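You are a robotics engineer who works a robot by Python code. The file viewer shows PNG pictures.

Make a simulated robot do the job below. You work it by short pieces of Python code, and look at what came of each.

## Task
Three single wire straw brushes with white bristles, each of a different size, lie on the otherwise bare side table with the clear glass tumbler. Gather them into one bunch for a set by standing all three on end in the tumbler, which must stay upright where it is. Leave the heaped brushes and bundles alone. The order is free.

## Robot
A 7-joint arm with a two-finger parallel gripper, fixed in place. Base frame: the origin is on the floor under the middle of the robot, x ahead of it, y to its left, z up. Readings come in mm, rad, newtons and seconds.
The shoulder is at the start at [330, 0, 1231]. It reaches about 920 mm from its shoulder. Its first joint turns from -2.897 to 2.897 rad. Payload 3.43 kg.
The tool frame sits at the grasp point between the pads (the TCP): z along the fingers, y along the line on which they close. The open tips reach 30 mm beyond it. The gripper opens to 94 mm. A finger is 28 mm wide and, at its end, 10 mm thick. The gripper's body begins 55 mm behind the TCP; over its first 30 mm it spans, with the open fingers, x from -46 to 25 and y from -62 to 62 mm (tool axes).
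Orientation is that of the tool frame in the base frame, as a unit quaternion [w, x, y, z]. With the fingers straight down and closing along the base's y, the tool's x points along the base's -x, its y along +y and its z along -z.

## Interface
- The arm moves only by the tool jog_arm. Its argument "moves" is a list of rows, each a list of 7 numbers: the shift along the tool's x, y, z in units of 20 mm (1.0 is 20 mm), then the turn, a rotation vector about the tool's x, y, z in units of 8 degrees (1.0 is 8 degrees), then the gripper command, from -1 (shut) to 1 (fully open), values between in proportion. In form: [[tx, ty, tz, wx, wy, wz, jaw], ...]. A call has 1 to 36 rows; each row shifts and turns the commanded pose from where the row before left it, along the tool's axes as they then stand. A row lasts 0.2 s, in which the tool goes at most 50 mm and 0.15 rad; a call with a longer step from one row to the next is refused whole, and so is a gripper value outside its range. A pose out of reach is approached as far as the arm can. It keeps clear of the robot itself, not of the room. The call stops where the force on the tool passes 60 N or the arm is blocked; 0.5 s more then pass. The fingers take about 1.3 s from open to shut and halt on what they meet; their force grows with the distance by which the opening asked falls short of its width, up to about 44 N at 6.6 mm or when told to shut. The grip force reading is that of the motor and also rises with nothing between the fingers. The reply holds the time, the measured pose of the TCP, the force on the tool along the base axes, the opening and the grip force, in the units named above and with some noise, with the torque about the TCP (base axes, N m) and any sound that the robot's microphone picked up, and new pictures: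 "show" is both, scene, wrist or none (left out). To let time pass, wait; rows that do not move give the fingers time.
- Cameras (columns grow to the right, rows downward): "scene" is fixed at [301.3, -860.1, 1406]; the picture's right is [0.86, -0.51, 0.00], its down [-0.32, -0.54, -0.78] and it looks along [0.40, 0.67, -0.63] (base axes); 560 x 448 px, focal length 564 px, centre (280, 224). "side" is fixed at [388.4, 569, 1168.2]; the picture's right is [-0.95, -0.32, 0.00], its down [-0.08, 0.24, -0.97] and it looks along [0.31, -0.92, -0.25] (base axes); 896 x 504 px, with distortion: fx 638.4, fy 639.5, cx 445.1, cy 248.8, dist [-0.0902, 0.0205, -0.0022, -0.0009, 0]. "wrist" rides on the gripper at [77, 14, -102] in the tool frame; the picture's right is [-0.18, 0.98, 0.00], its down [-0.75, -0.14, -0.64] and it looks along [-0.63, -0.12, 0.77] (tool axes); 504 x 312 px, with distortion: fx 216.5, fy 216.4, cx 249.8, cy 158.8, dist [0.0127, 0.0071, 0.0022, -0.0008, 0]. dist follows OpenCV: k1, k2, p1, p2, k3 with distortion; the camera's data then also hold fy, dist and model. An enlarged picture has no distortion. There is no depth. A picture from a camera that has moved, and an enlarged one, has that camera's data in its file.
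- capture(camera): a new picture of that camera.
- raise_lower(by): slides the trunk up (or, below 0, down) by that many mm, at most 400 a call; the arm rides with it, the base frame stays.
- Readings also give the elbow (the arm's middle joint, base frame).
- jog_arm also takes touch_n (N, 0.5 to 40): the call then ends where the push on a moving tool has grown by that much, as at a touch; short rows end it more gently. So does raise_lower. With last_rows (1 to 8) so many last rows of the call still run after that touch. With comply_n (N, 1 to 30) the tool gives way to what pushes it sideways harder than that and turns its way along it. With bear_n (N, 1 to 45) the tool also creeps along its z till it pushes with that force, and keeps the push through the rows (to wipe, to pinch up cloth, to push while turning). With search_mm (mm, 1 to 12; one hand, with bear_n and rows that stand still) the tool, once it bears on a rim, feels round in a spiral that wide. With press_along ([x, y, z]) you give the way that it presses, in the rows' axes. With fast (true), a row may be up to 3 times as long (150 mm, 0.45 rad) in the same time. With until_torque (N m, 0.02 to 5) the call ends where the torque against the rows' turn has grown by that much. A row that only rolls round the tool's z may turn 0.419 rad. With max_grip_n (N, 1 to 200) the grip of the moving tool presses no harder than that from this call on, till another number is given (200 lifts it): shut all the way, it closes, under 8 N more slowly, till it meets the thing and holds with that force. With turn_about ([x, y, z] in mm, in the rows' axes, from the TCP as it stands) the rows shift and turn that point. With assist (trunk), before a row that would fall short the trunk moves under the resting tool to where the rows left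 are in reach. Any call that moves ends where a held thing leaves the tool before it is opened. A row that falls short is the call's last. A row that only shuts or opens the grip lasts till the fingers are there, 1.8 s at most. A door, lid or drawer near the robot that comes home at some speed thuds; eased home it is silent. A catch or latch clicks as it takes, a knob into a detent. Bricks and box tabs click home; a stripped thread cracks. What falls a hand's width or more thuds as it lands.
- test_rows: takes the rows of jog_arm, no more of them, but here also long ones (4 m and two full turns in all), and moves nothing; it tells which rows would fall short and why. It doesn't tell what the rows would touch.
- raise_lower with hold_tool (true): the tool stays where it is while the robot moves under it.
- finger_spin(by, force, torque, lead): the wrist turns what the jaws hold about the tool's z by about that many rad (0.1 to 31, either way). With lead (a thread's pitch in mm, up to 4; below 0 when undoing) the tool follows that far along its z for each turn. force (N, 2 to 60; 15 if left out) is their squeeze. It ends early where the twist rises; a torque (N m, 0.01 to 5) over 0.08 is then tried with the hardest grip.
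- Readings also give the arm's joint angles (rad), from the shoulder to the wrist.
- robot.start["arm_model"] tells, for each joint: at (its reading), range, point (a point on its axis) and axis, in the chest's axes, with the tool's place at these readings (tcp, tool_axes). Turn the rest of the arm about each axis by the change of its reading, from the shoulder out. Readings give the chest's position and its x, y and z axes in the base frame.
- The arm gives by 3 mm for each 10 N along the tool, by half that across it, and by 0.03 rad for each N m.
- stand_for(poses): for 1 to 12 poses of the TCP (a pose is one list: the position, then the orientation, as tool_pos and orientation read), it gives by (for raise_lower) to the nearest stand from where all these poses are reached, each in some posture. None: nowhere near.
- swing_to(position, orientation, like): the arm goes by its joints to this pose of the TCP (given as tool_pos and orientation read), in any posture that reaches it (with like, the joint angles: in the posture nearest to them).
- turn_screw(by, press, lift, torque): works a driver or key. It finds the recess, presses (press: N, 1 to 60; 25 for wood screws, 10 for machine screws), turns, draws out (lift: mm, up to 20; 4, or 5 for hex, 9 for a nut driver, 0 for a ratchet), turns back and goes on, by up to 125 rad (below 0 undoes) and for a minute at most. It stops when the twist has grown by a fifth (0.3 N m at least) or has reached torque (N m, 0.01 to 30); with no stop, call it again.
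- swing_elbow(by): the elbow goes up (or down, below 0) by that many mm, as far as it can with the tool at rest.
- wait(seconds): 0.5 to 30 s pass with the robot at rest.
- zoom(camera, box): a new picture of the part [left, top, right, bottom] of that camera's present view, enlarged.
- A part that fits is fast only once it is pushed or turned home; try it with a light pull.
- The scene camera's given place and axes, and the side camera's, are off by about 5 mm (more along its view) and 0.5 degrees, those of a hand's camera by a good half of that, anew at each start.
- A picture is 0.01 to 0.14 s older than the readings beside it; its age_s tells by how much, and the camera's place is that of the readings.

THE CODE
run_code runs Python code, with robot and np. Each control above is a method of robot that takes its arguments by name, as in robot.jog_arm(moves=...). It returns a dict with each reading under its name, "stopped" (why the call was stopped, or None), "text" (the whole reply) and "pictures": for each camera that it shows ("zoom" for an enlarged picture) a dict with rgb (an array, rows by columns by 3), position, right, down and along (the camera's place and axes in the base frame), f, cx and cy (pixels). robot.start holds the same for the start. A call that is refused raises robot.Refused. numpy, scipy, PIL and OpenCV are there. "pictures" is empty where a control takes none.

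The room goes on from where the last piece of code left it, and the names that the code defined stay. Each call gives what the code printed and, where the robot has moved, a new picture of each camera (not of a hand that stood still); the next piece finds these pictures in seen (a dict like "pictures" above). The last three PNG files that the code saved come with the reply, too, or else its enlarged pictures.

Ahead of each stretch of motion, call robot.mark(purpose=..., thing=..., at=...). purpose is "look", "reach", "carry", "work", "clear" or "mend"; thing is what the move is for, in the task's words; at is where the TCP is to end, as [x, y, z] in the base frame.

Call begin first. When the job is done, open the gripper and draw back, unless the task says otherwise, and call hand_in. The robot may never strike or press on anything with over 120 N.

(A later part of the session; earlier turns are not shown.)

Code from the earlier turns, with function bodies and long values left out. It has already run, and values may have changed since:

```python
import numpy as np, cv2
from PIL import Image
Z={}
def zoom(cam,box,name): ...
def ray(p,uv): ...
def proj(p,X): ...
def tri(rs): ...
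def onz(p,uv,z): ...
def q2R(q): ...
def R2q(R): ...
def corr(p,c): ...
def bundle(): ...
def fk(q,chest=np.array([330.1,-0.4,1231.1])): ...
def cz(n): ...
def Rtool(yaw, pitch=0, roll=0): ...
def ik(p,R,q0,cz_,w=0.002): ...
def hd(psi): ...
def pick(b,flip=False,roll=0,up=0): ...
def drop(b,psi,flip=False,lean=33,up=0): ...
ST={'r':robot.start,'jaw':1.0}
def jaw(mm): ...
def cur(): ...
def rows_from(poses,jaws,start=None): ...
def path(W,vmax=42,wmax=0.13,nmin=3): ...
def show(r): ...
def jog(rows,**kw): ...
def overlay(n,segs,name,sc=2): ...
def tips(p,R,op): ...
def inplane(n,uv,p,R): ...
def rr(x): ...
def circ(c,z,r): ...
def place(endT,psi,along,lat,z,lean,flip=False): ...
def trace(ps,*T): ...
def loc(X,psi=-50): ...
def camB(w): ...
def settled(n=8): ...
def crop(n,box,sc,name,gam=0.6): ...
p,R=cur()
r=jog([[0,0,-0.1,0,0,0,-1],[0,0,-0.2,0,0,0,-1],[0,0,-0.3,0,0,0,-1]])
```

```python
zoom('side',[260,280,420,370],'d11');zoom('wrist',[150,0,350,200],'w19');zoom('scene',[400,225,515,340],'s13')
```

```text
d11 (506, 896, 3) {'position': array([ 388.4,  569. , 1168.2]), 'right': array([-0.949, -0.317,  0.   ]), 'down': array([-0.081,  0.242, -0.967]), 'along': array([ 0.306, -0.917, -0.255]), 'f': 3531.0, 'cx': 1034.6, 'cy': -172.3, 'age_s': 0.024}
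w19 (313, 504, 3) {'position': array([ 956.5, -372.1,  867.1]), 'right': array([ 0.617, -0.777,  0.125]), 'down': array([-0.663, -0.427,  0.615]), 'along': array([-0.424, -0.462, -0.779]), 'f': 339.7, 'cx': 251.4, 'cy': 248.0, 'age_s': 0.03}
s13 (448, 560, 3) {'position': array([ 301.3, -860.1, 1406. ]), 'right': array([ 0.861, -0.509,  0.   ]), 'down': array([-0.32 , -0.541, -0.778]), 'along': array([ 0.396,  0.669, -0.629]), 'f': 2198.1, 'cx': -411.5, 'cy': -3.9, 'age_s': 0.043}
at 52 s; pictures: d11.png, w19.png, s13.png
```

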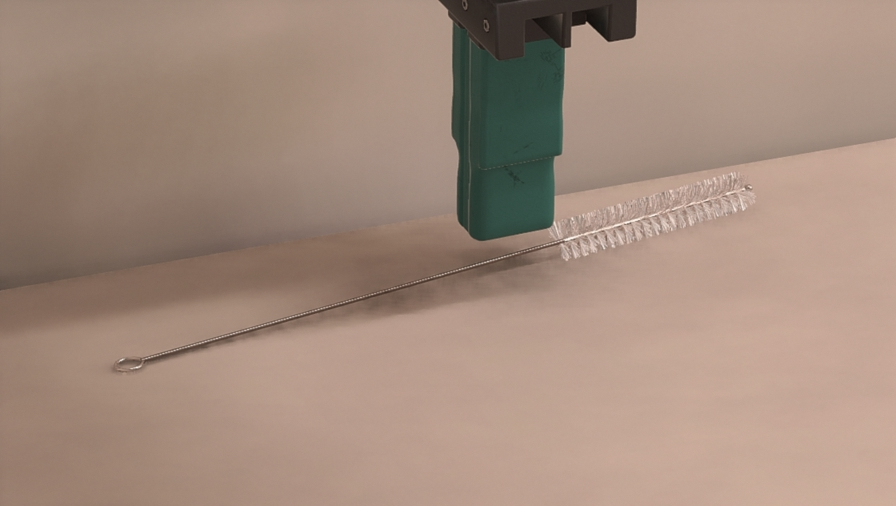

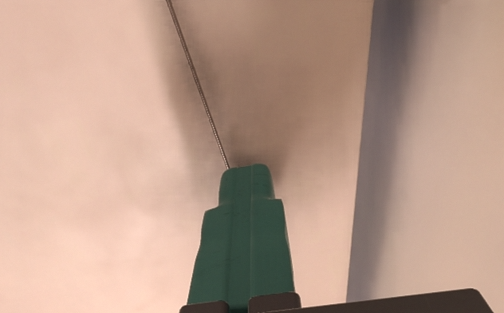

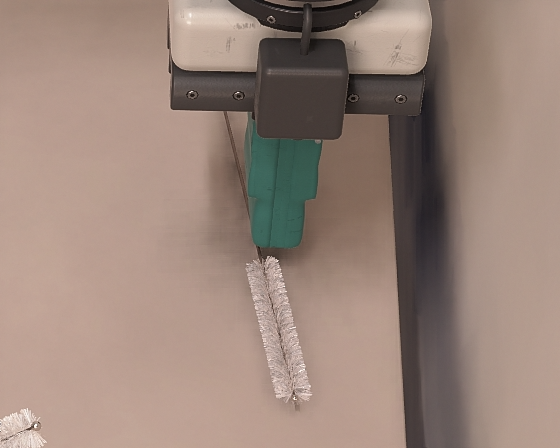

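```python
p,R=cur()
T,e=tri([ray(cz('d11'),(749,187.5)),ray(cz('s13'),(294.5,398))]);print(T,e)
L=onz(cz('d11'),(128.5,364),721);print(L,np.linalg.norm(L-T))
d=(L-T)/np.linalg.norm(L-T);yawB=np.degrees(np.arctan2(d[1],d[0]));print(yawB)
N,e=tri([ray(cz('d11'),(561,241.5)),ray(cz('s13'),(261.5,263))]);print(N,e,(N-T)@d)
for uv,z in (((168.5,0),724),((229,167),725.5)):
    X=onz(cz('w19'),uv,z);print(X,(X-T)@d,(X-T)@hd(yawB+90))
for uv,z in (((226,112),723),((258,248),725.5)):
    X=onz(cz('s13'),uv,z);print(X,(X-T)@d,(X-T)@hd(yawB+90))
g=T+d*((N-T)@d+20);print(g)
for roll in (-2,-3,-4,-5,-6):
    Rn=Rtool(yawB,0,roll);tg=np.r_[g[:2],721]-30*Rn[:,2]
    ps=path([np.r_[p,49.2,0,-7.4],np.r_[tg+[0,0,12],yawB,0,roll],np.r_[tg,yawB,0,roll]],vmax=8,wmax=0.06)
    print(roll,robot.test_rows(moves=rows_from(ps,[0]*len(ps)))['text'],ik(tg,Rn,np.array(ST['r']['joint angles']),1011.6))
```

```text
[ 848.704 -501.124  728.52 ] [array([-0.2, -0. , -0.2]), array([0.2, 0. , 0.2])]
[ 980.31  -314.475  721.   ] 228.50555438719698
54.812444622836416
[ 891.56  -438.941  726.76 ] [array([-0.5, -0. , -0.5]), array([0.5, 0. , 0.5])] 75.53334964585302
[ 946.085 -367.556  724.   ] 165.3369169631058 -2.6173236537459426
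[ 910.784 -417.666  725.5  ] 104.02464109373703 -2.6427396575037525
[ 950.82  -356.977  723.   ] 176.7383740233493 -0.39087376824966286
[ 898.696 -430.501  725.5  ] 86.57920013291458 -0.16038248049971754
[ 903.726 -423.09   725.376]
-2 every row is in reach (array([ 0.538,  1.394,  0.056,  0.205, -0.057, -1.565,  1.636]), np.float64(0.018329232838545824))
-3 every row is in reach (array([ 0.498,  1.48 ,  1.34 ,  0.099, -1.333, -1.451,  1.591]), np.float64(0.001412870418126622))
-4 every row is in reach (array([ 0.427,  1.465,  1.357,  0.252, -1.333, -1.452,  1.511]), np.float64(0.00018221423176884233))
-5 every row is in reach (array([ 0.387,  1.457,  1.365,  0.338, -1.33 , -1.444,  1.466]), np.float64(2.2529873809378713e-05))
-6 every row is in reach (array([ 0.356,  1.451,  1.371,  0.405, -1.326, -1.435,  1.431]), np.float64(6.003880467765914e-05))
at 52 s; pictures: scene, wrist, side
```

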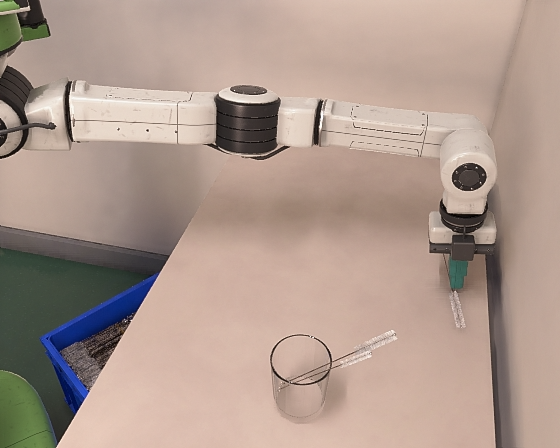

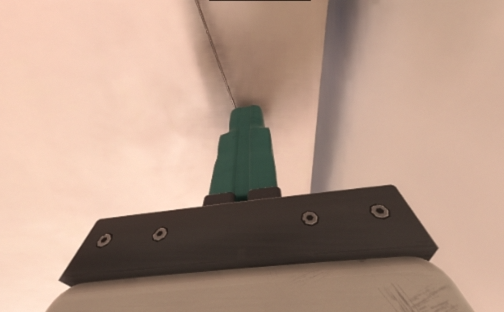

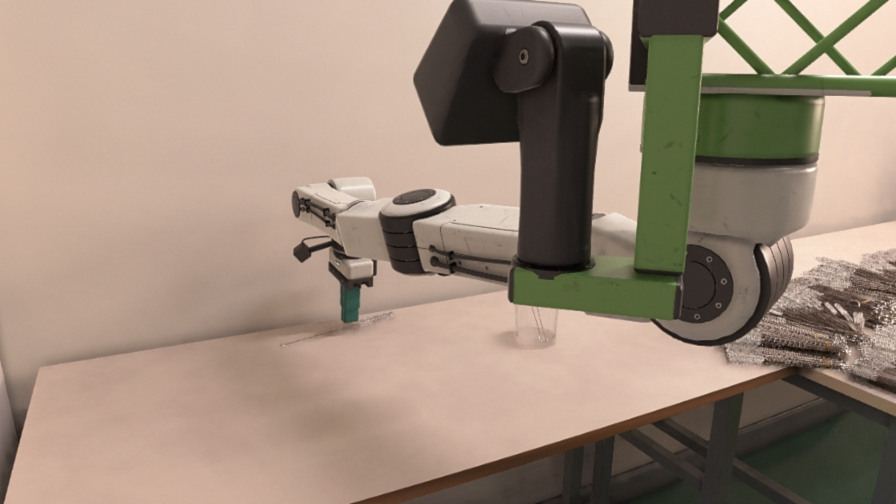

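```python
p,R=cur();rollB=-4.5
g2=g-1.0*hd(yawB+90);Rn=Rtool(yawB,0,rollB);tg=np.r_[g2[:2],721]-30*Rn[:,2]
robot.mark(purpose='mend',thing='large straw brush',at=[float(v) for v in tg])
ps=path([np.r_[p,49.2,0,-7.4],np.r_[tg+[0,0,11],yawB,0,rollB]],vmax=8,wmax=0.06,nmin=5)
ps+=[(tg+[0,0,h],Rn) for h in (8,5,3)]
r=jog(rows_from(ps,[jaw(14)]*len(ps)))
p,R=cur();v=R.T@[0,0,-1.0]/20
r=jog([[float(v[0]),float(v[1]),float(v[2]),0,0,0,jaw(14)]]*6,touch_n=2.0)
zoom('wrist',[190,50,310,170],'w16');zoom('scene',[415,255,509,330],'s10');zoom('side',[310,300,385,342],'d8')
```

```text
{'time_s': 54.2, 'stopped': None, 'tool_pos': [903.6, -424.0, 753.8], 'orientation': [0.038, 0.889, 0.456, 0.02], 'force': [0.1, 0.2, -0.2], 'moment': [0.02, -0.02, -0.02], 'opening': 14.2, 'grasp_force': 0.1, 'joint angles': [0.421, 1.468, 1.349, 0.271, -1.326, -1.447, 1.508], 'elbow': [654.2, -185.9, 981.4], 'chest position': [330.4, 0.0, 1011.6]}
{'time_s': 55.6, 'stopped': "stopped in row 5: the force on the tool changed by as much as was asked; the commanded pose now lies on the row's line, as far along as the tool got", 'tool_pos': [902.4, -422.5, 751.8], 'orientation': [0.038, 0.889, 0.456, 0.02], 'force': [0.4, -0.5, 1.7], 'moment': [0.0, 0.01, 0.02], 'opening': 14.1, 'grasp_force': 0.0, 'joint angles': [0.419, 1.463, 1.349, 0.272, -1.323, -1.443, 1.506], 'elbow': [651.4, -186.2, 981.6], 'chest position': [330.3, 0.0, 1011.6]}
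w16 (313, 504, 3) {'position': array([ 953.6, -363.9,  853.8]), 'right': array([ 0.689, -0.72 ,  0.082]), 'down': array([-0.597, -0.499,  0.628]), 'along': array([-0.411, -0.482, -0.774]), 'f': 564.0, 'cx': 251.3, 'cy': 283.3, 'age_s': 0.028}
s10 (448, 560, 3) {'position': array([ 301.3, -860.1, 1406. ]), 'right': array([ 0.861, -0.509,  0.   ]), 'down': array([-0.32 , -0.541, -0.778]), 'along': array([ 0.396,  0.669, -0.629]), 'f': 3361.4, 'cx': -804.3, 'cy': -184.1, 'age_s': 0.042}
d8 (506, 896, 3) {'position': array([ 388.4,  569. , 1168.2]), 'right': array([-0.949, -0.317,  0.   ]), 'down': array([-0.081,  0.242, -0.967]), 'along': array([ 0.306, -0.917, -0.255]), 'f': 7560.2, 'cx': 1609.0, 'cy': -605.3, 'age_s': 0.023}
at 56 s; pictures: scene, wrist, side, w16.png, s10.png, d8.png
```

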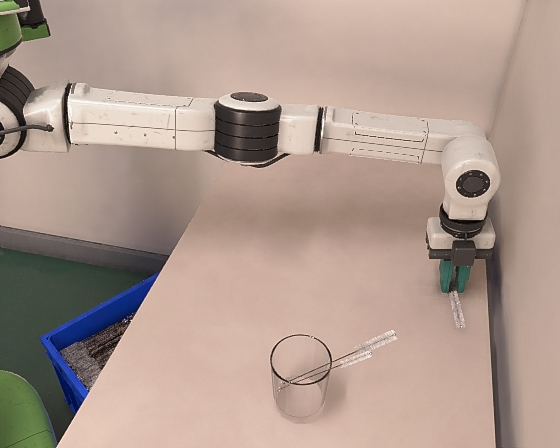

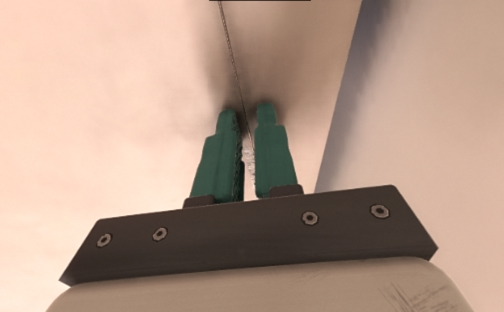

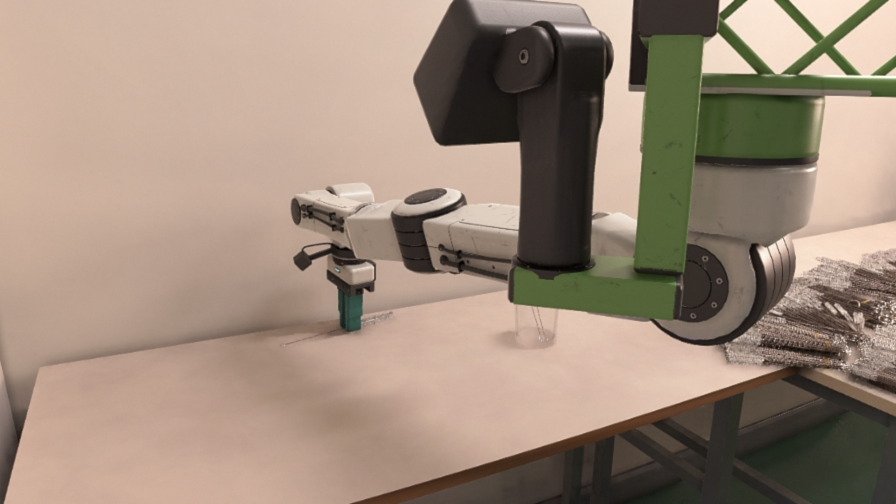

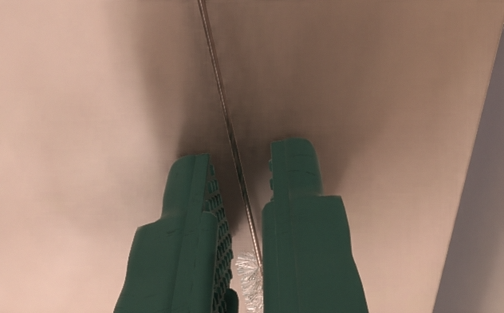

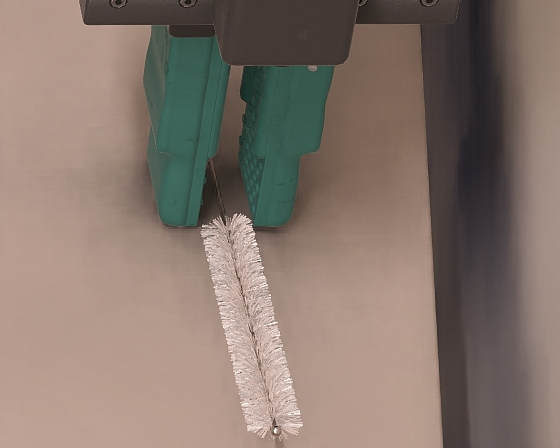

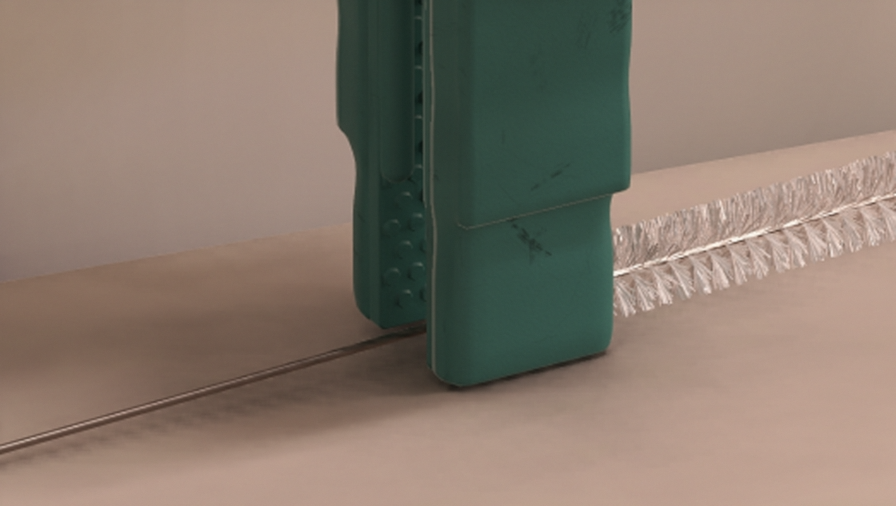

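```python
r=jog([[0,0,0,0,0,0,jaw(0.4)]],max_grip_n=7);print(r['text'])
zoom('side',[260,280,420,370],'d9');zoom('wrist',[190,50,310,170],'w17');zoom('scene',[400,225,515,340],'s11')
```

```text
{'time_s': 56.7, 'stopped': None, 'tool_pos': [903.2, -424.3, 752.5], 'orientation': [0.037, 0.889, 0.457, 0.02], 'force': [0.0, 0.5, -0.4], 'moment': [-0.02, -0.03, 0.02], 'opening': 0.2, 'grasp_force': 34.3, 'joint angles': [0.429, 1.466, 1.346, 0.255, -1.323, -1.443, 1.515], 'elbow': [648.5, -186.9, 979.8], 'chest position': [330.3, 0.0, 1011.6]}
time_s: 56.7
tool_pos: [903.2, -424.3, 752.5]
orientation: [0.037, 0.889, 0.457, 0.02]
force: [0.0, 0.5, -0.4]
mean force: [0.06, 0.12, 0.9]
moment: [-0.02, -0.03, 0.02]
opening: 0.2
grasp_force: 34.3
joint angles: [0.429, 1.466, 1.346, 0.255, -1.323, -1.443, 1.515]
elbow: [648.5, -186.9, 979.8]
joints allow a turn about the tool's z of: [1.396, -4.538]
trunk travel left (down, up): [-206.0, 404.0]
chest position: [330.3, 0.0, 1011.6]
chest axes: [[1.0, 0.0, -0.0002], [0.0, 1.0, 0.0001], [0.0002, -0.0001, 1.0]]
d9 (506, 896, 3) {'position': array([ 388.4,  569. , 1168.2]), 'right': array([-0.949, -0.317,  0.   ]), 'down': array([-0.081,  0.242, -0.967]), 'along': array([ 0.306, -0.917, -0.255]), 'f': 3531.0, 'cx': 1034.6, 'cy': -172.3, 'age_s': 0.034}
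w17 (313, 504, 3) {'position': array([ 954.4, -365.3,  853.1]), 'right': array([ 0.69, -0.72,  0.08]), 'down': array([-0.595, -0.5  ,  0.63 ]), 'along': array([-0.413, -0.482, -0.772]), 'f': 564.0, 'cx': 251.3, 'cy': 283.3, 'age_s': 0.039}
s11 (448, 560, 3) {'position': array([ 301.3, -860.1, 1406. ]), 'right': array([ 0.861, -0.509,  0.   ]), 'down': array([-0.32 , -0.541, -0.778]), 'along': array([ 0.396,  0.669, -0.629]), 'f': 2198.1, 'cx': -411.5, 'cy': -3.9, 'age_s': 0.053}
at 58 s; pictures: scene, wrist, side, d9.png, w17.png, s11.png
```

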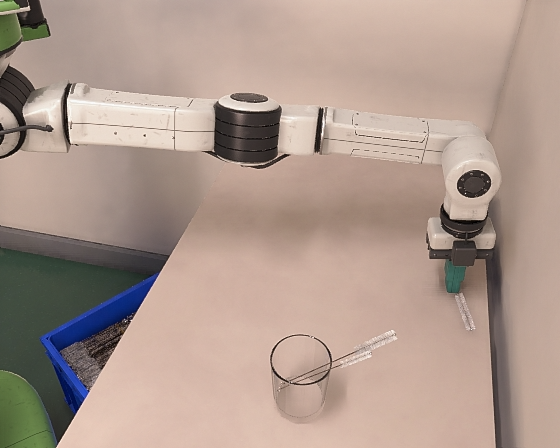

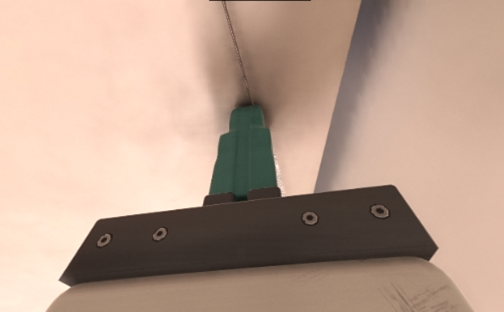

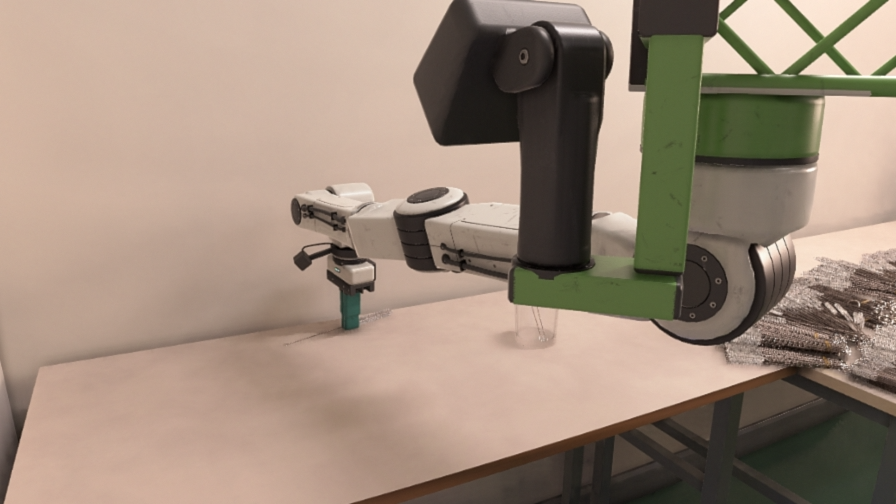

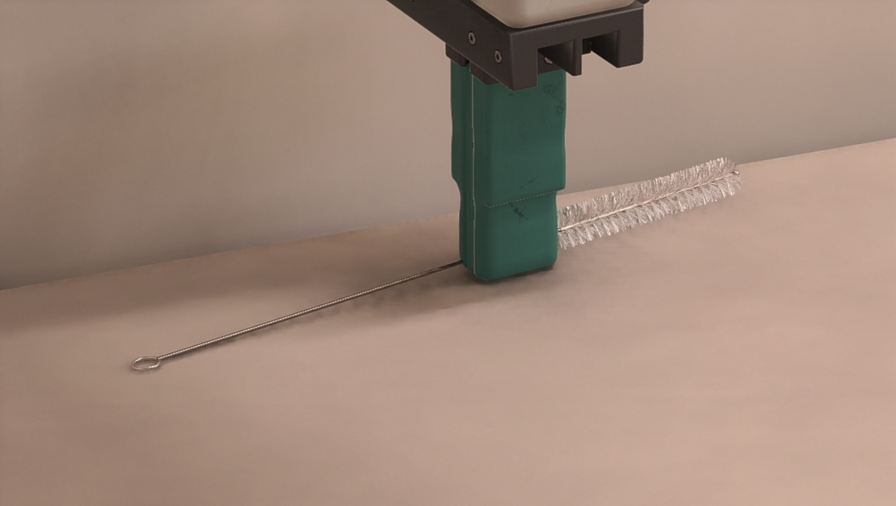

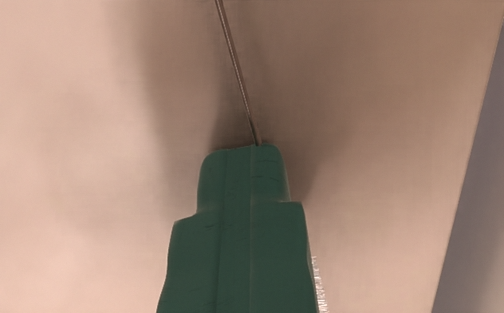

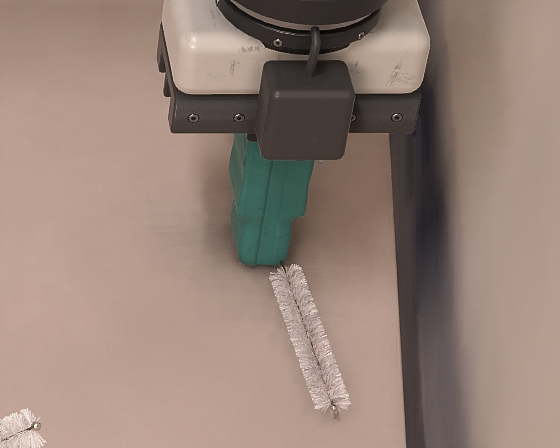

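```python
zoom('wrist',[215,75,285,135],'w18');zoom('side',[310,300,385,342],'d10');zoom('scene',[415,255,509,335],'s12')
```

```text
w18 (313, 504, 3) {'position': array([ 954.4, -365.3,  853.1]), 'right': array([ 0.69, -0.72,  0.08]), 'down': array([-0.595, -0.5  ,  0.63 ]), 'along': array([-0.413, -0.482, -0.772]), 'f': 1126.3, 'cx': 250.6, 'cy': 436.3, 'age_s': 0.039}
d10 (506, 896, 3) {'position': array([ 388.4,  569. , 1168.2]), 'right': array([-0.949, -0.317,  0.   ]), 'down': array([-0.081,  0.242, -0.967]), 'along': array([ 0.306, -0.917, -0.255]), 'f': 7560.2, 'cx': 1609.0, 'cy': -605.3, 'age_s': 0.034}
s12 (448, 560, 3) {'position': array([ 301.3, -860.1, 1406. ]), 'right': array([ 0.861, -0.509,  0.   ]), 'down': array([-0.32 , -0.541, -0.778]), 'along': array([ 0.396,  0.669, -0.629]), 'f': 3159.7, 'cx': -739.2, 'cy': -173.6, 'age_s': 0.053}
at 58 s; pictures: w18.png, d10.png, s12.png
```

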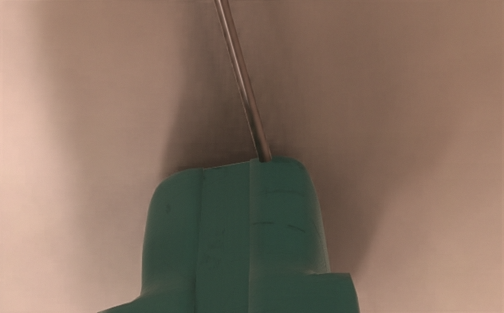

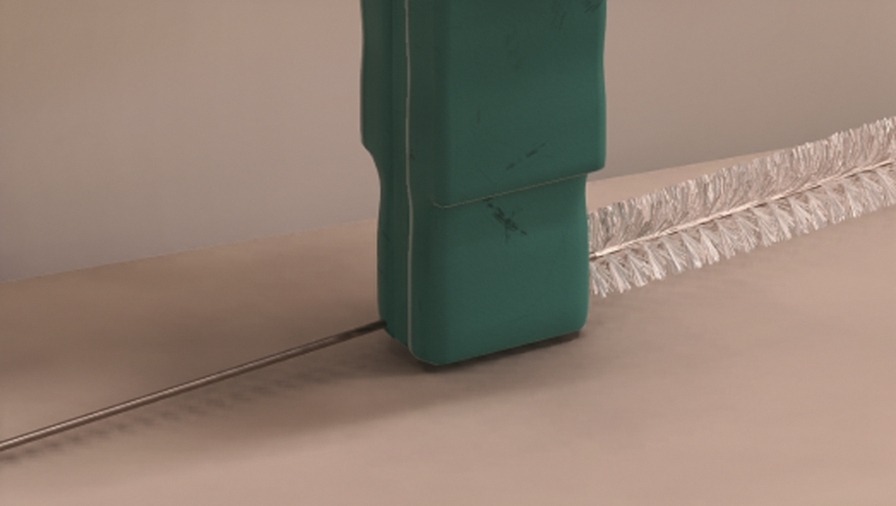

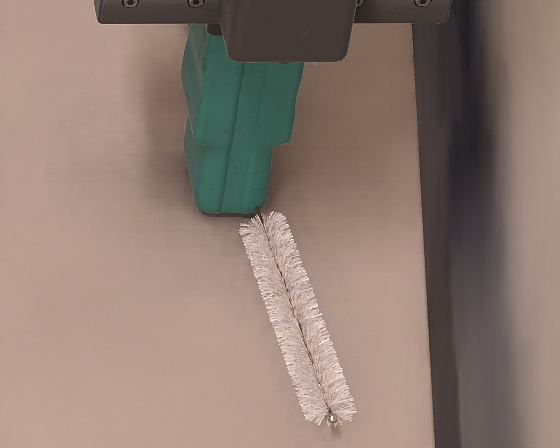

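```python
p,R=cur();tipc=p+30*R[:,2]
e_=tipc+60*hd(yawB+90);e_[2]=tipc[2]+1.5
wE=np.r_[e_+[0,0,30],54.5,0,0]
robot.mark(purpose='mend',thing='large straw brush',at=[float(v) for v in wE[:3]])
ps=path([np.r_[p,54.5,0,-4.8],wE],vmax=16)
r=jog(rows_from(ps,[jaw(0.4)]*len(ps)))
zoom('side',[250,285,410,375],'d9');zoom('wrist',[190,50,310,170],'w17');zoom('scene',[370,225,495,340],'s11')
```

```text
{'time_s': 59.3, 'stopped': None, 'tool_pos': [855.9, -390.8, 753.7], 'orientation': [0.0, 0.888, 0.46, -0.001], 'force': [0.0, 0.0, 0.1], 'moment': [0.0, -0.05, 0.05], 'opening': 0.2, 'grasp_force': 34.7, 'joint angles': [0.199, 1.415, 1.372, 0.75, -1.321, -1.59, 1.253], 'elbow': [683.5, -110.3, 960.9], 'chest position': [330.4, 0.0, 1011.6]}
d9 (506, 896, 3) {'position': array([ 388.4,  569. , 1168.2]), 'right': array([-0.949, -0.317,  0.   ]), 'down': array([-0.081,  0.242, -0.967]), 'along': array([ 0.306, -0.917, -0.255]), 'f': 3525.4, 'cx': 1090.0, 'cy': -199.9, 'age_s': 0.039}
w17 (313, 504, 3) {'position': array([ 913.6, -335.9,  854.6]), 'right': array([ 0.697, -0.717, -0.001]), 'down': array([-0.548, -0.534,  0.643]), 'along': array([-0.462, -0.448, -0.766]), 'f': 564.0, 'cx': 251.3, 'cy': 283.3, 'age_s': 0.044}
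s11 (448, 560, 3) {'position': array([ 301.3, -860.1, 1406. ]), 'right': array([ 0.861, -0.509,  0.   ]), 'down': array([-0.32 , -0.541, -0.778]), 'along': array([ 0.396,  0.669, -0.629]), 'f': 2198.1, 'cx': -314.1, 'cy': -3.9, 'age_s': 0.024}
at 59 s; pictures: scene, wrist, side, d9.png, w17.png, s11.png
```

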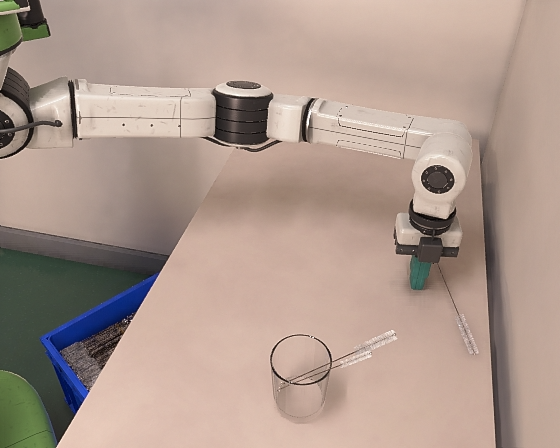

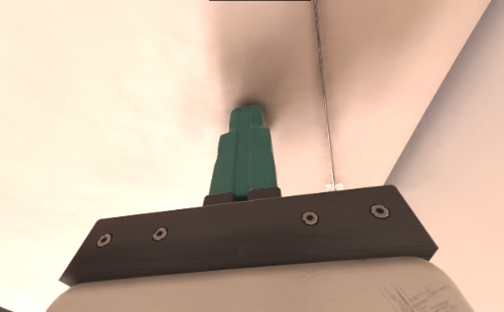

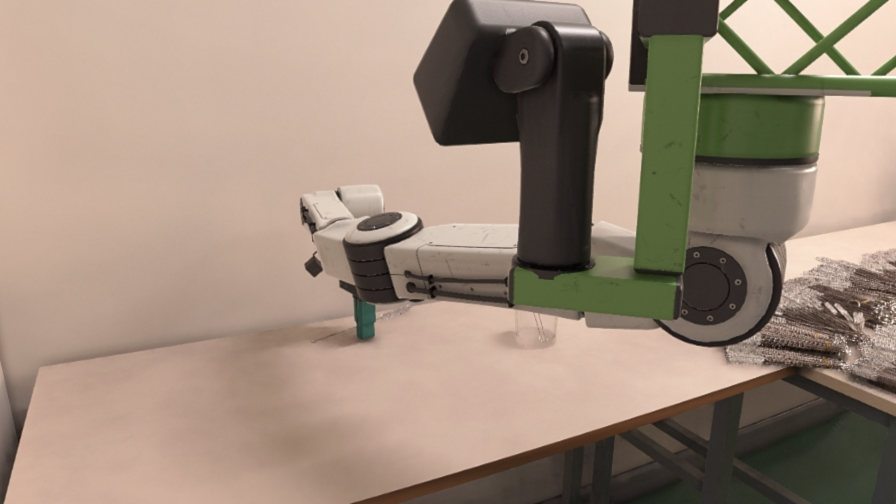

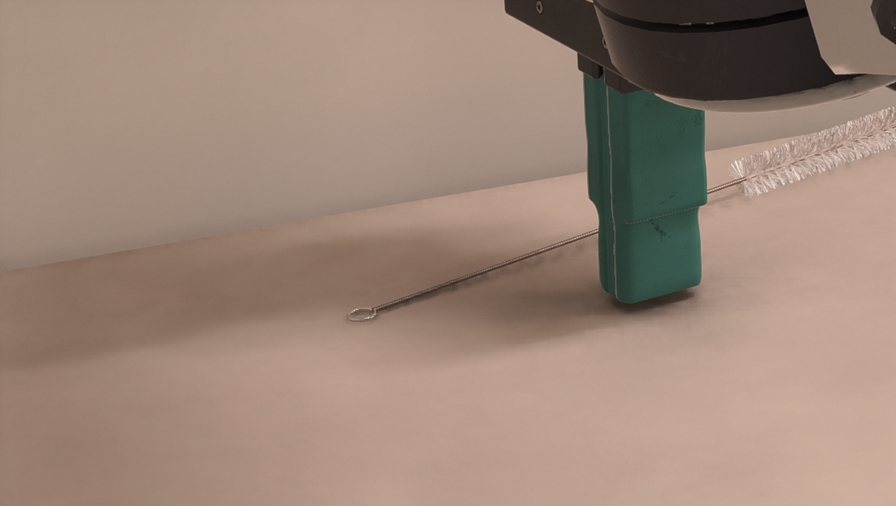

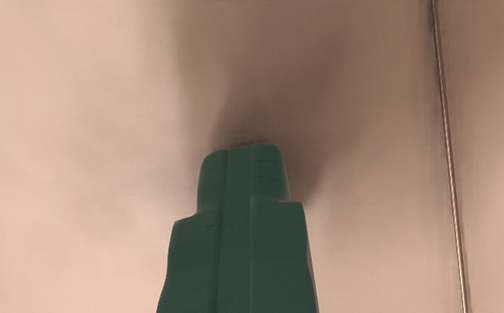

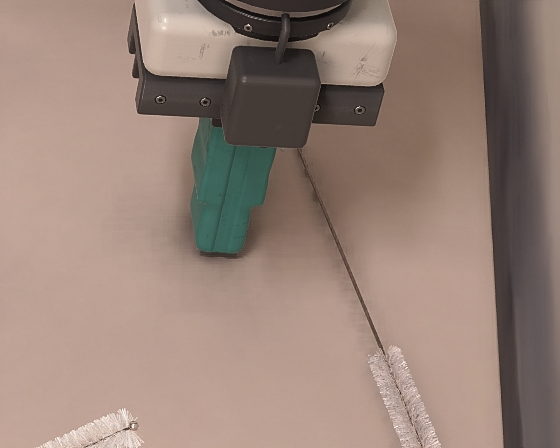

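```python
zoom('scene',[400,260,515,365],'s14');zoom('side',[300,280,440,360],'d12');zoom('wrist',[260,0,400,200],'w20')
```

```text
s14 (448, 560, 3) {'position': array([ 301.3, -860.1, 1406. ]), 'right': array([ 0.861, -0.509,  0.   ]), 'down': array([-0.32 , -0.541, -0.778]), 'along': array([ 0.396,  0.669, -0.629]), 'f': 2407.4, 'cx': -477.3, 'cy': -153.6, 'age_s': 0.024}
d12 (506, 896, 3) {'position': array([ 388.4,  569. , 1168.2]), 'right': array([-0.949, -0.317,  0.   ]), 'down': array([-0.081,  0.242, -0.967]), 'along': array([ 0.306, -0.917, -0.255]), 'f': 3991.4, 'cx': 920.9, 'cy': -194.8, 'age_s': 0.039}
w20 (313, 504, 3) {'position': array([ 913.6, -335.9,  854.6]), 'right': array([ 0.697, -0.717, -0.001]), 'down': array([-0.548, -0.534,  0.643]), 'along': array([-0.462, -0.448, -0.766]), 'f': 339.7, 'cx': 126.8, 'cy': 248.0, 'age_s': 0.044}
at 59 s; pictures: s14.png, d12.png, w20.png
```

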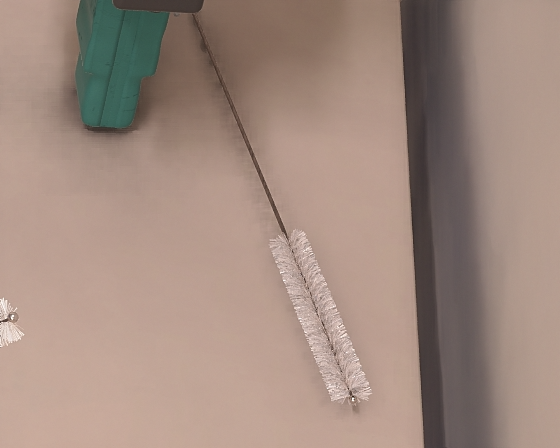

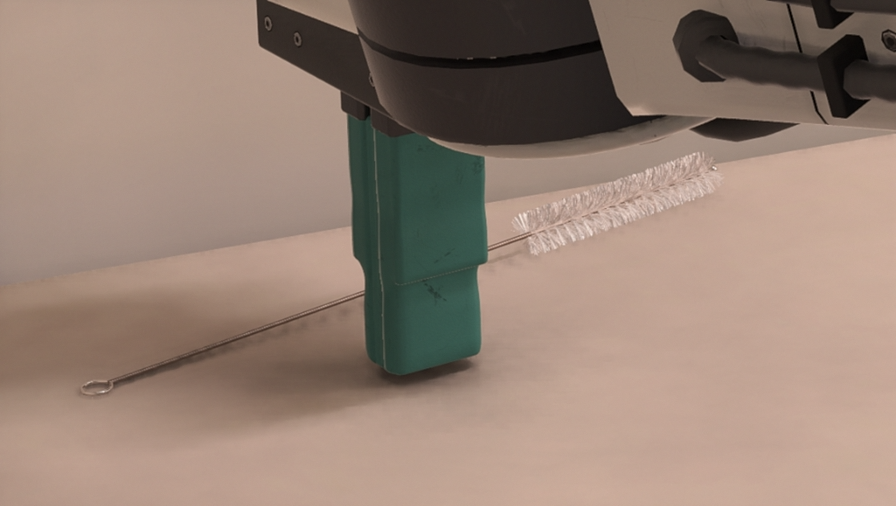

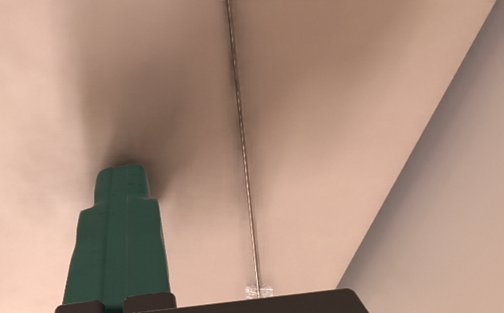

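```python
p,R=cur()
T,e=tri([ray(cz('d12'),(714.5,167.5)),ray(cz('s14'),(353,399))]);print(T,e)
L=onz(cz('d12'),(97,387),721);print(L,np.linalg.norm(L-T))
d=(L-T)/np.linalg.norm(L-T);yawB=np.degrees(np.arctan2(d[1],d[0]));print(yawB)
N,e=tri([ray(cz('d12'),(527,235)),ray(cz('s14'),(287,239))]);print(N,e,(N-T)@d)
for uv,z in (((228,0),722.5),((258.5,290),726.5)):
    X=onz(cz('w20'),uv,z);print(X,(X-T)@d,(X-T)@hd(yawB+90))
g=T+d*((N-T)@d-19);print(g)
for roll in (-5,-6,-7,-8,-9,-10,-11):
    Rn=Rtool(yawB,0,roll);tg=np.r_[g[:2],723]-30*Rn[:,2]
    ps=path([np.r_[p,54.7,0,0],np.r_[p+[0,-15,28],56,0,-2],np.r_[tg+[0,0,22],yawB,0,roll],np.r_[tg,yawB,0,roll]],vmax=20)
    print(roll,robot.test_rows(moves=rows_from(ps,[0]*len(ps)))['text'],ik(tg,Rn,np.array(ST['r']['joint angles']),1011.6))
```

```text
[ 828.496 -548.402  729.014] [array([-0.2, -0. , -0.2]), array([0.2, 0. , 0.2])]
[ 936.184 -346.984  721.   ] 228.53941162003886
61.868800836230264
[ 864.166 -481.574  726.284] [array([-0.3, -0. , -0.2]), array([0.3, 0. , 0.2])] 75.80096769681064
[ 928.181 -363.751  722.5  ] 209.93846992351413 -0.847988745832473
[ 866.031 -479.368  726.5  ] 78.61656652462344 -0.5512838202905004
[ 855.261 -498.342  727.023]
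-5 every row is in reach (array([ 0.66 ,  1.402,  0.148,  0.2  , -0.129, -1.514,  1.372]), np.float64(0.01786432559789673))
-6 every row is in reach (array([ 0.62 ,  1.481,  1.329,  0.122, -1.295, -1.409,  1.321]), np.float64(0.002573288456060362))
-7 every row is in reach (array([ 0.559,  1.467,  1.344,  0.258, -1.287, -1.412,  1.248]), np.float64(0.0008106042830387586))
-8 every row is in reach (array([ 0.523,  1.459,  1.351,  0.34 , -1.277, -1.408,  1.203]), np.float64(0.0004887161487283396))
-9 every row is in reach (array([ 0.495,  1.453,  1.356,  0.404, -1.266, -1.401,  1.167]), np.float64(0.0003334414479575267))
-10 every row is in reach (array([ 0.471,  1.448,  1.361,  0.459, -1.256, -1.394,  1.135]), np.float64(0.00023812292533247084))
-11 every row is in reach (array([ 0.45 ,  1.443,  1.365,  0.508, -1.244, -1.386,  1.107]), np.float64(0.00017285693817818427))
at 59 s; pictures: scene, wrist, side
```

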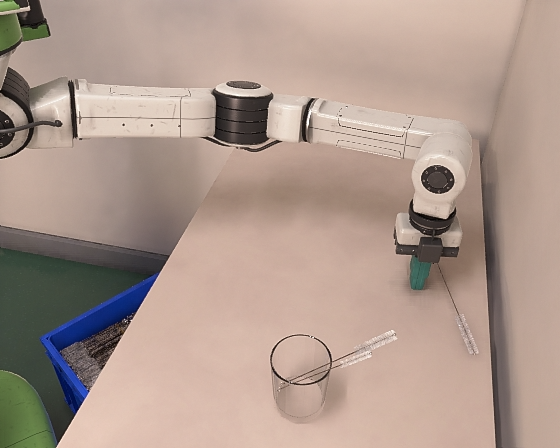

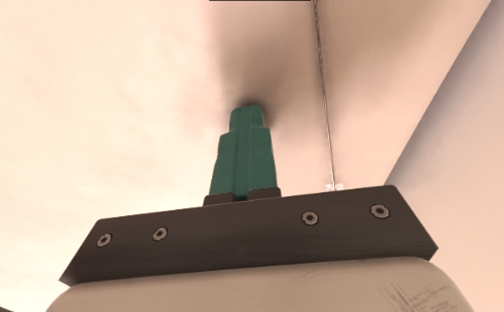

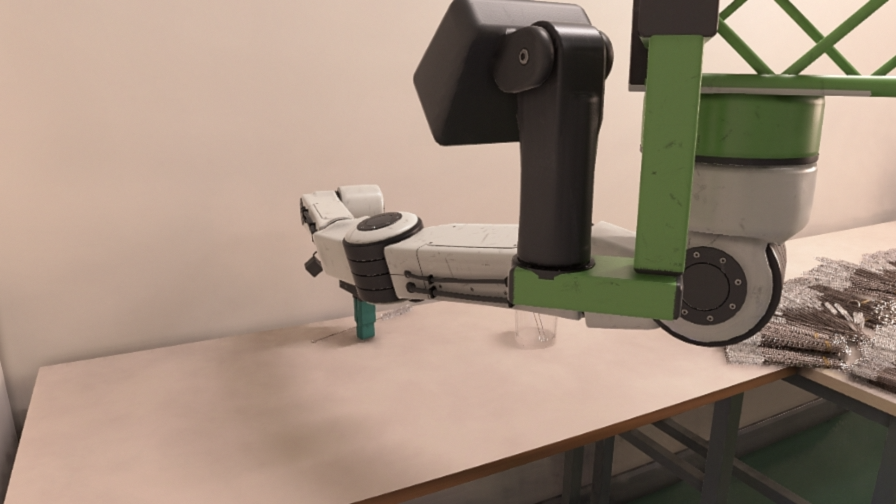

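```python
p,R=cur();rollB=-7.5
Rn=Rtool(yawB,0,rollB);g2=g-0.5*hd(yawB+90)
tg=g2+(727-723.4)*Rn[:,2]-30*Rn[:,2];print(tg)
robot.mark(purpose='mend',thing='large straw brush',at=[float(v) for v in tg])
ps=path([np.r_[p,54.7,0,0],np.r_[p+[0,-22,24],56,0,-2],np.r_[tg+[-1,2,22],yawB,0,rollB],np.r_[tg+[0,0,10],yawB,0,rollB],np.r_[tg+[0,0,2.5],yawB,0,rollB]],vmax=16)
r=jog(rows_from(ps,[jaw(26)]*len(ps)))
zoom('wrist',[190,50,310,170],'w16');zoom('scene',[420,285,514,360],'s10');zoom('side',[350,290,425,332],'d8')
```

```text
[ 852.663 -496.953  753.197]
{'time_s': 62.6, 'stopped': None, 'tool_pos': [853.4, -496.9, 756.2], 'orientation': [0.056, 0.856, 0.512, 0.034], 'force': [0.0, -0.5, 0.5], 'moment': [-0.03, 0.03, 0.0], 'opening': 26.1, 'grasp_force': 0.1, 'joint angles': [0.546, 1.463, 1.286, 0.291, -1.225, -1.422, 1.234], 'elbow': [626.6, -222.0, 982.0], 'chest position': [330.3, 0.0, 1011.6]}
w16 (313, 504, 3) {'position': array([ 891.4, -428.6,  859.6]), 'right': array([ 0.772, -0.622,  0.128]), 'down': array([-0.553, -0.559,  0.618]), 'along': array([-0.313, -0.548, -0.775]), 'f': 564.0, 'cx': 251.3, 'cy': 283.3, 'age_s': 0.046}
s10 (448, 560, 3) {'position': array([ 301.3, -860.1, 1406. ]), 'right': array([ 0.861, -0.509,  0.   ]), 'down': array([-0.32 , -0.541, -0.778]), 'along': array([ 0.396,  0.669, -0.629]), 'f': 3361.4, 'cx': -834.0, 'cy': -362.8, 'age_s': 0.026}
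d8 (506, 896, 3) {'position': array([ 388.4,  569. , 1168.2]), 'right': array([-0.949, -0.317,  0.   ]), 'down': array([-0.081,  0.242, -0.967]), 'along': array([ 0.306, -0.917, -0.255]), 'f': 7595.0, 'cx': 1135.4, 'cy': -488.5, 'age_s': 0.04}
at 63 s; pictures: scene, wrist, side, w16.png, s10.png, d8.png
```

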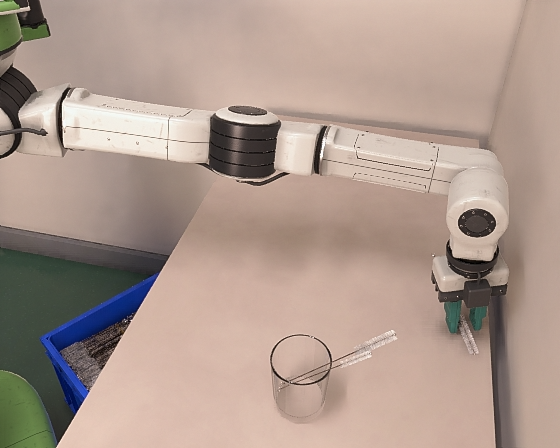

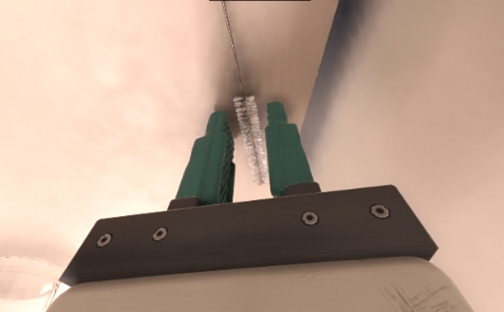

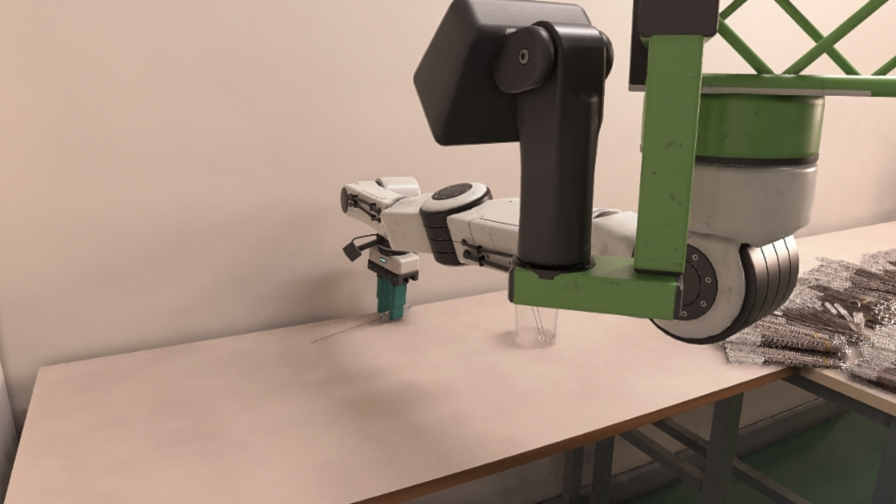

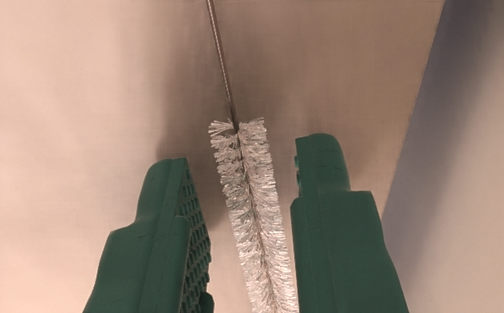

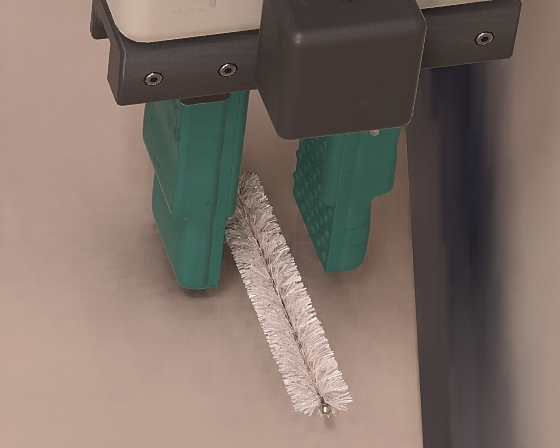

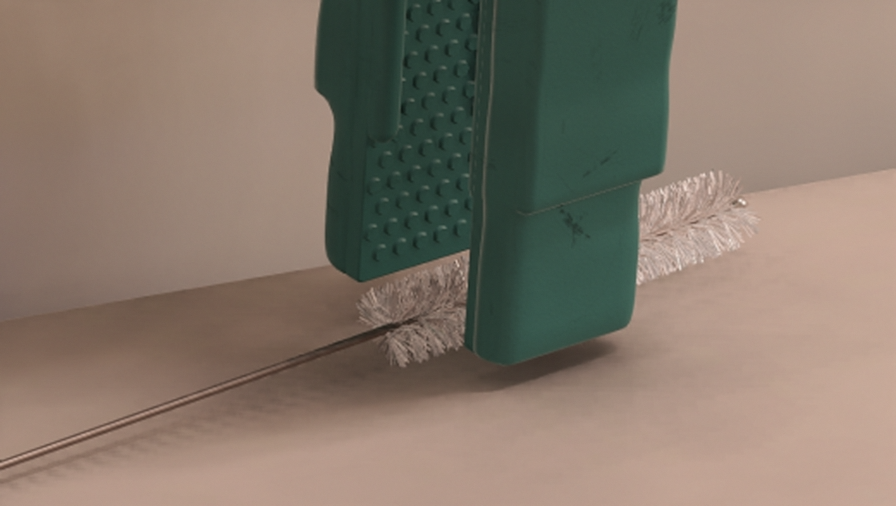

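```python
r=jog([[0,0,0.05,0,0,0,jaw(19)]]*7,touch_n=1.8)
r=jog([[0,0,0,0,0,0,jaw(10.5)]],max_grip_n=12);print(r['text'])
zoom('wrist',[190,50,310,170],'w16');zoom('scene',[420,285,514,360],'s10');zoom('side',[300,280,440,360],'d12')
```

```text
{'time_s': 64.3, 'stopped': "stopped in row 6: the force on the tool changed by as much as was asked; the commanded pose now lies on the row's line, as far along as the tool got", 'tool_pos': [854.4, -499.2, 753.6], 'orientation': [0.056, 0.856, 0.512, 0.034], 'force': [0.2, 0.0, 1.4], 'moment': [0.02, 0.01, -0.01], 'opening': 19.0, 'grasp_force': 0.2, 'joint angles': [0.565, 1.461, 1.281, 0.251, -1.223, -1.412, 1.255], 'elbow': [624.7, -228.6, 981.2], 'chest position': [330.3, 0.0, 1011.6]}
{'time_s': 66.1, 'stopped': None, 'tool_pos': [854.4, -499.2, 754.0], 'orientation': [0.054, 0.856, 0.512, 0.033], 'force': [0.0, 0.1, 0.7], 'moment': [-0.01, 0.0, -0.01], 'opening': 16.1, 'grasp_force': 0.1, 'joint angles': [0.567, 1.463, 1.278, 0.244, -1.222, -1.414, 1.26], 'elbow': [621.2, -226.8, 983.0], 'chest position': [330.3, 0.0, 1011.6]}
time_s: 66.1
tool_pos: [854.4, -499.2, 754.0]
orientation: [0.054, 0.856, 0.512, 0.033]
force: [0.0, 0.1, 0.7]
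mean force: [0.3, 0.11, 0.54]
moment: [-0.01, 0.0, -0.01]
opening: 16.1
grasp_force: 0.1
joint angles: [0.567, 1.463, 1.278, 0.244, -1.222, -1.414, 1.26]
elbow: [621.2, -226.8, 983.0]
joints allow a turn about the tool's z of: [1.745, -4.189]
trunk travel left (down, up): [-206.0, 404.0]
chest position: [330.3, 0.0, 1011.6]
chest axes: [[1.0, 0.0, -0.0002], [0.0, 1.0, 0.0001], [0.0002, -0.0001, 1.0]]
w16 (313, 504, 3) {'position': array([ 891.9, -431.2,  856.9]), 'right': array([ 0.771, -0.625,  0.125]), 'down': array([-0.552, -0.557,  0.62 ]), 'along': array([-0.318, -0.547, -0.775]), 'f': 564.0, 'cx': 251.3, 'cy': 283.3, 'age_s': 0.048}
s10 (448, 560, 3) {'position': array([ 301.3, -860.1, 1406. ]), 'right': array([ 0.861, -0.509,  0.   ]), 'down': array([-0.32 , -0.541, -0.778]), 'along': array([ 0.396,  0.669, -0.629]), 'f': 3361.4, 'cx': -834.0, 'cy': -362.8, 'age_s': 0.028}
d12 (506, 896, 3) {'position': array([ 388.4,  569. , 1168.2]), 'right': array([-0.949, -0.317,  0.   ]), 'down': array([-0.081,  0.242, -0.967]), 'along': array([ 0.306, -0.917, -0.255]), 'f': 3991.4, 'cx': 920.9, 'cy': -194.8, 'age_s': 0.042}
at 66 s; pictures: scene, wrist, side, w16.png, s10.png, d12.png
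```

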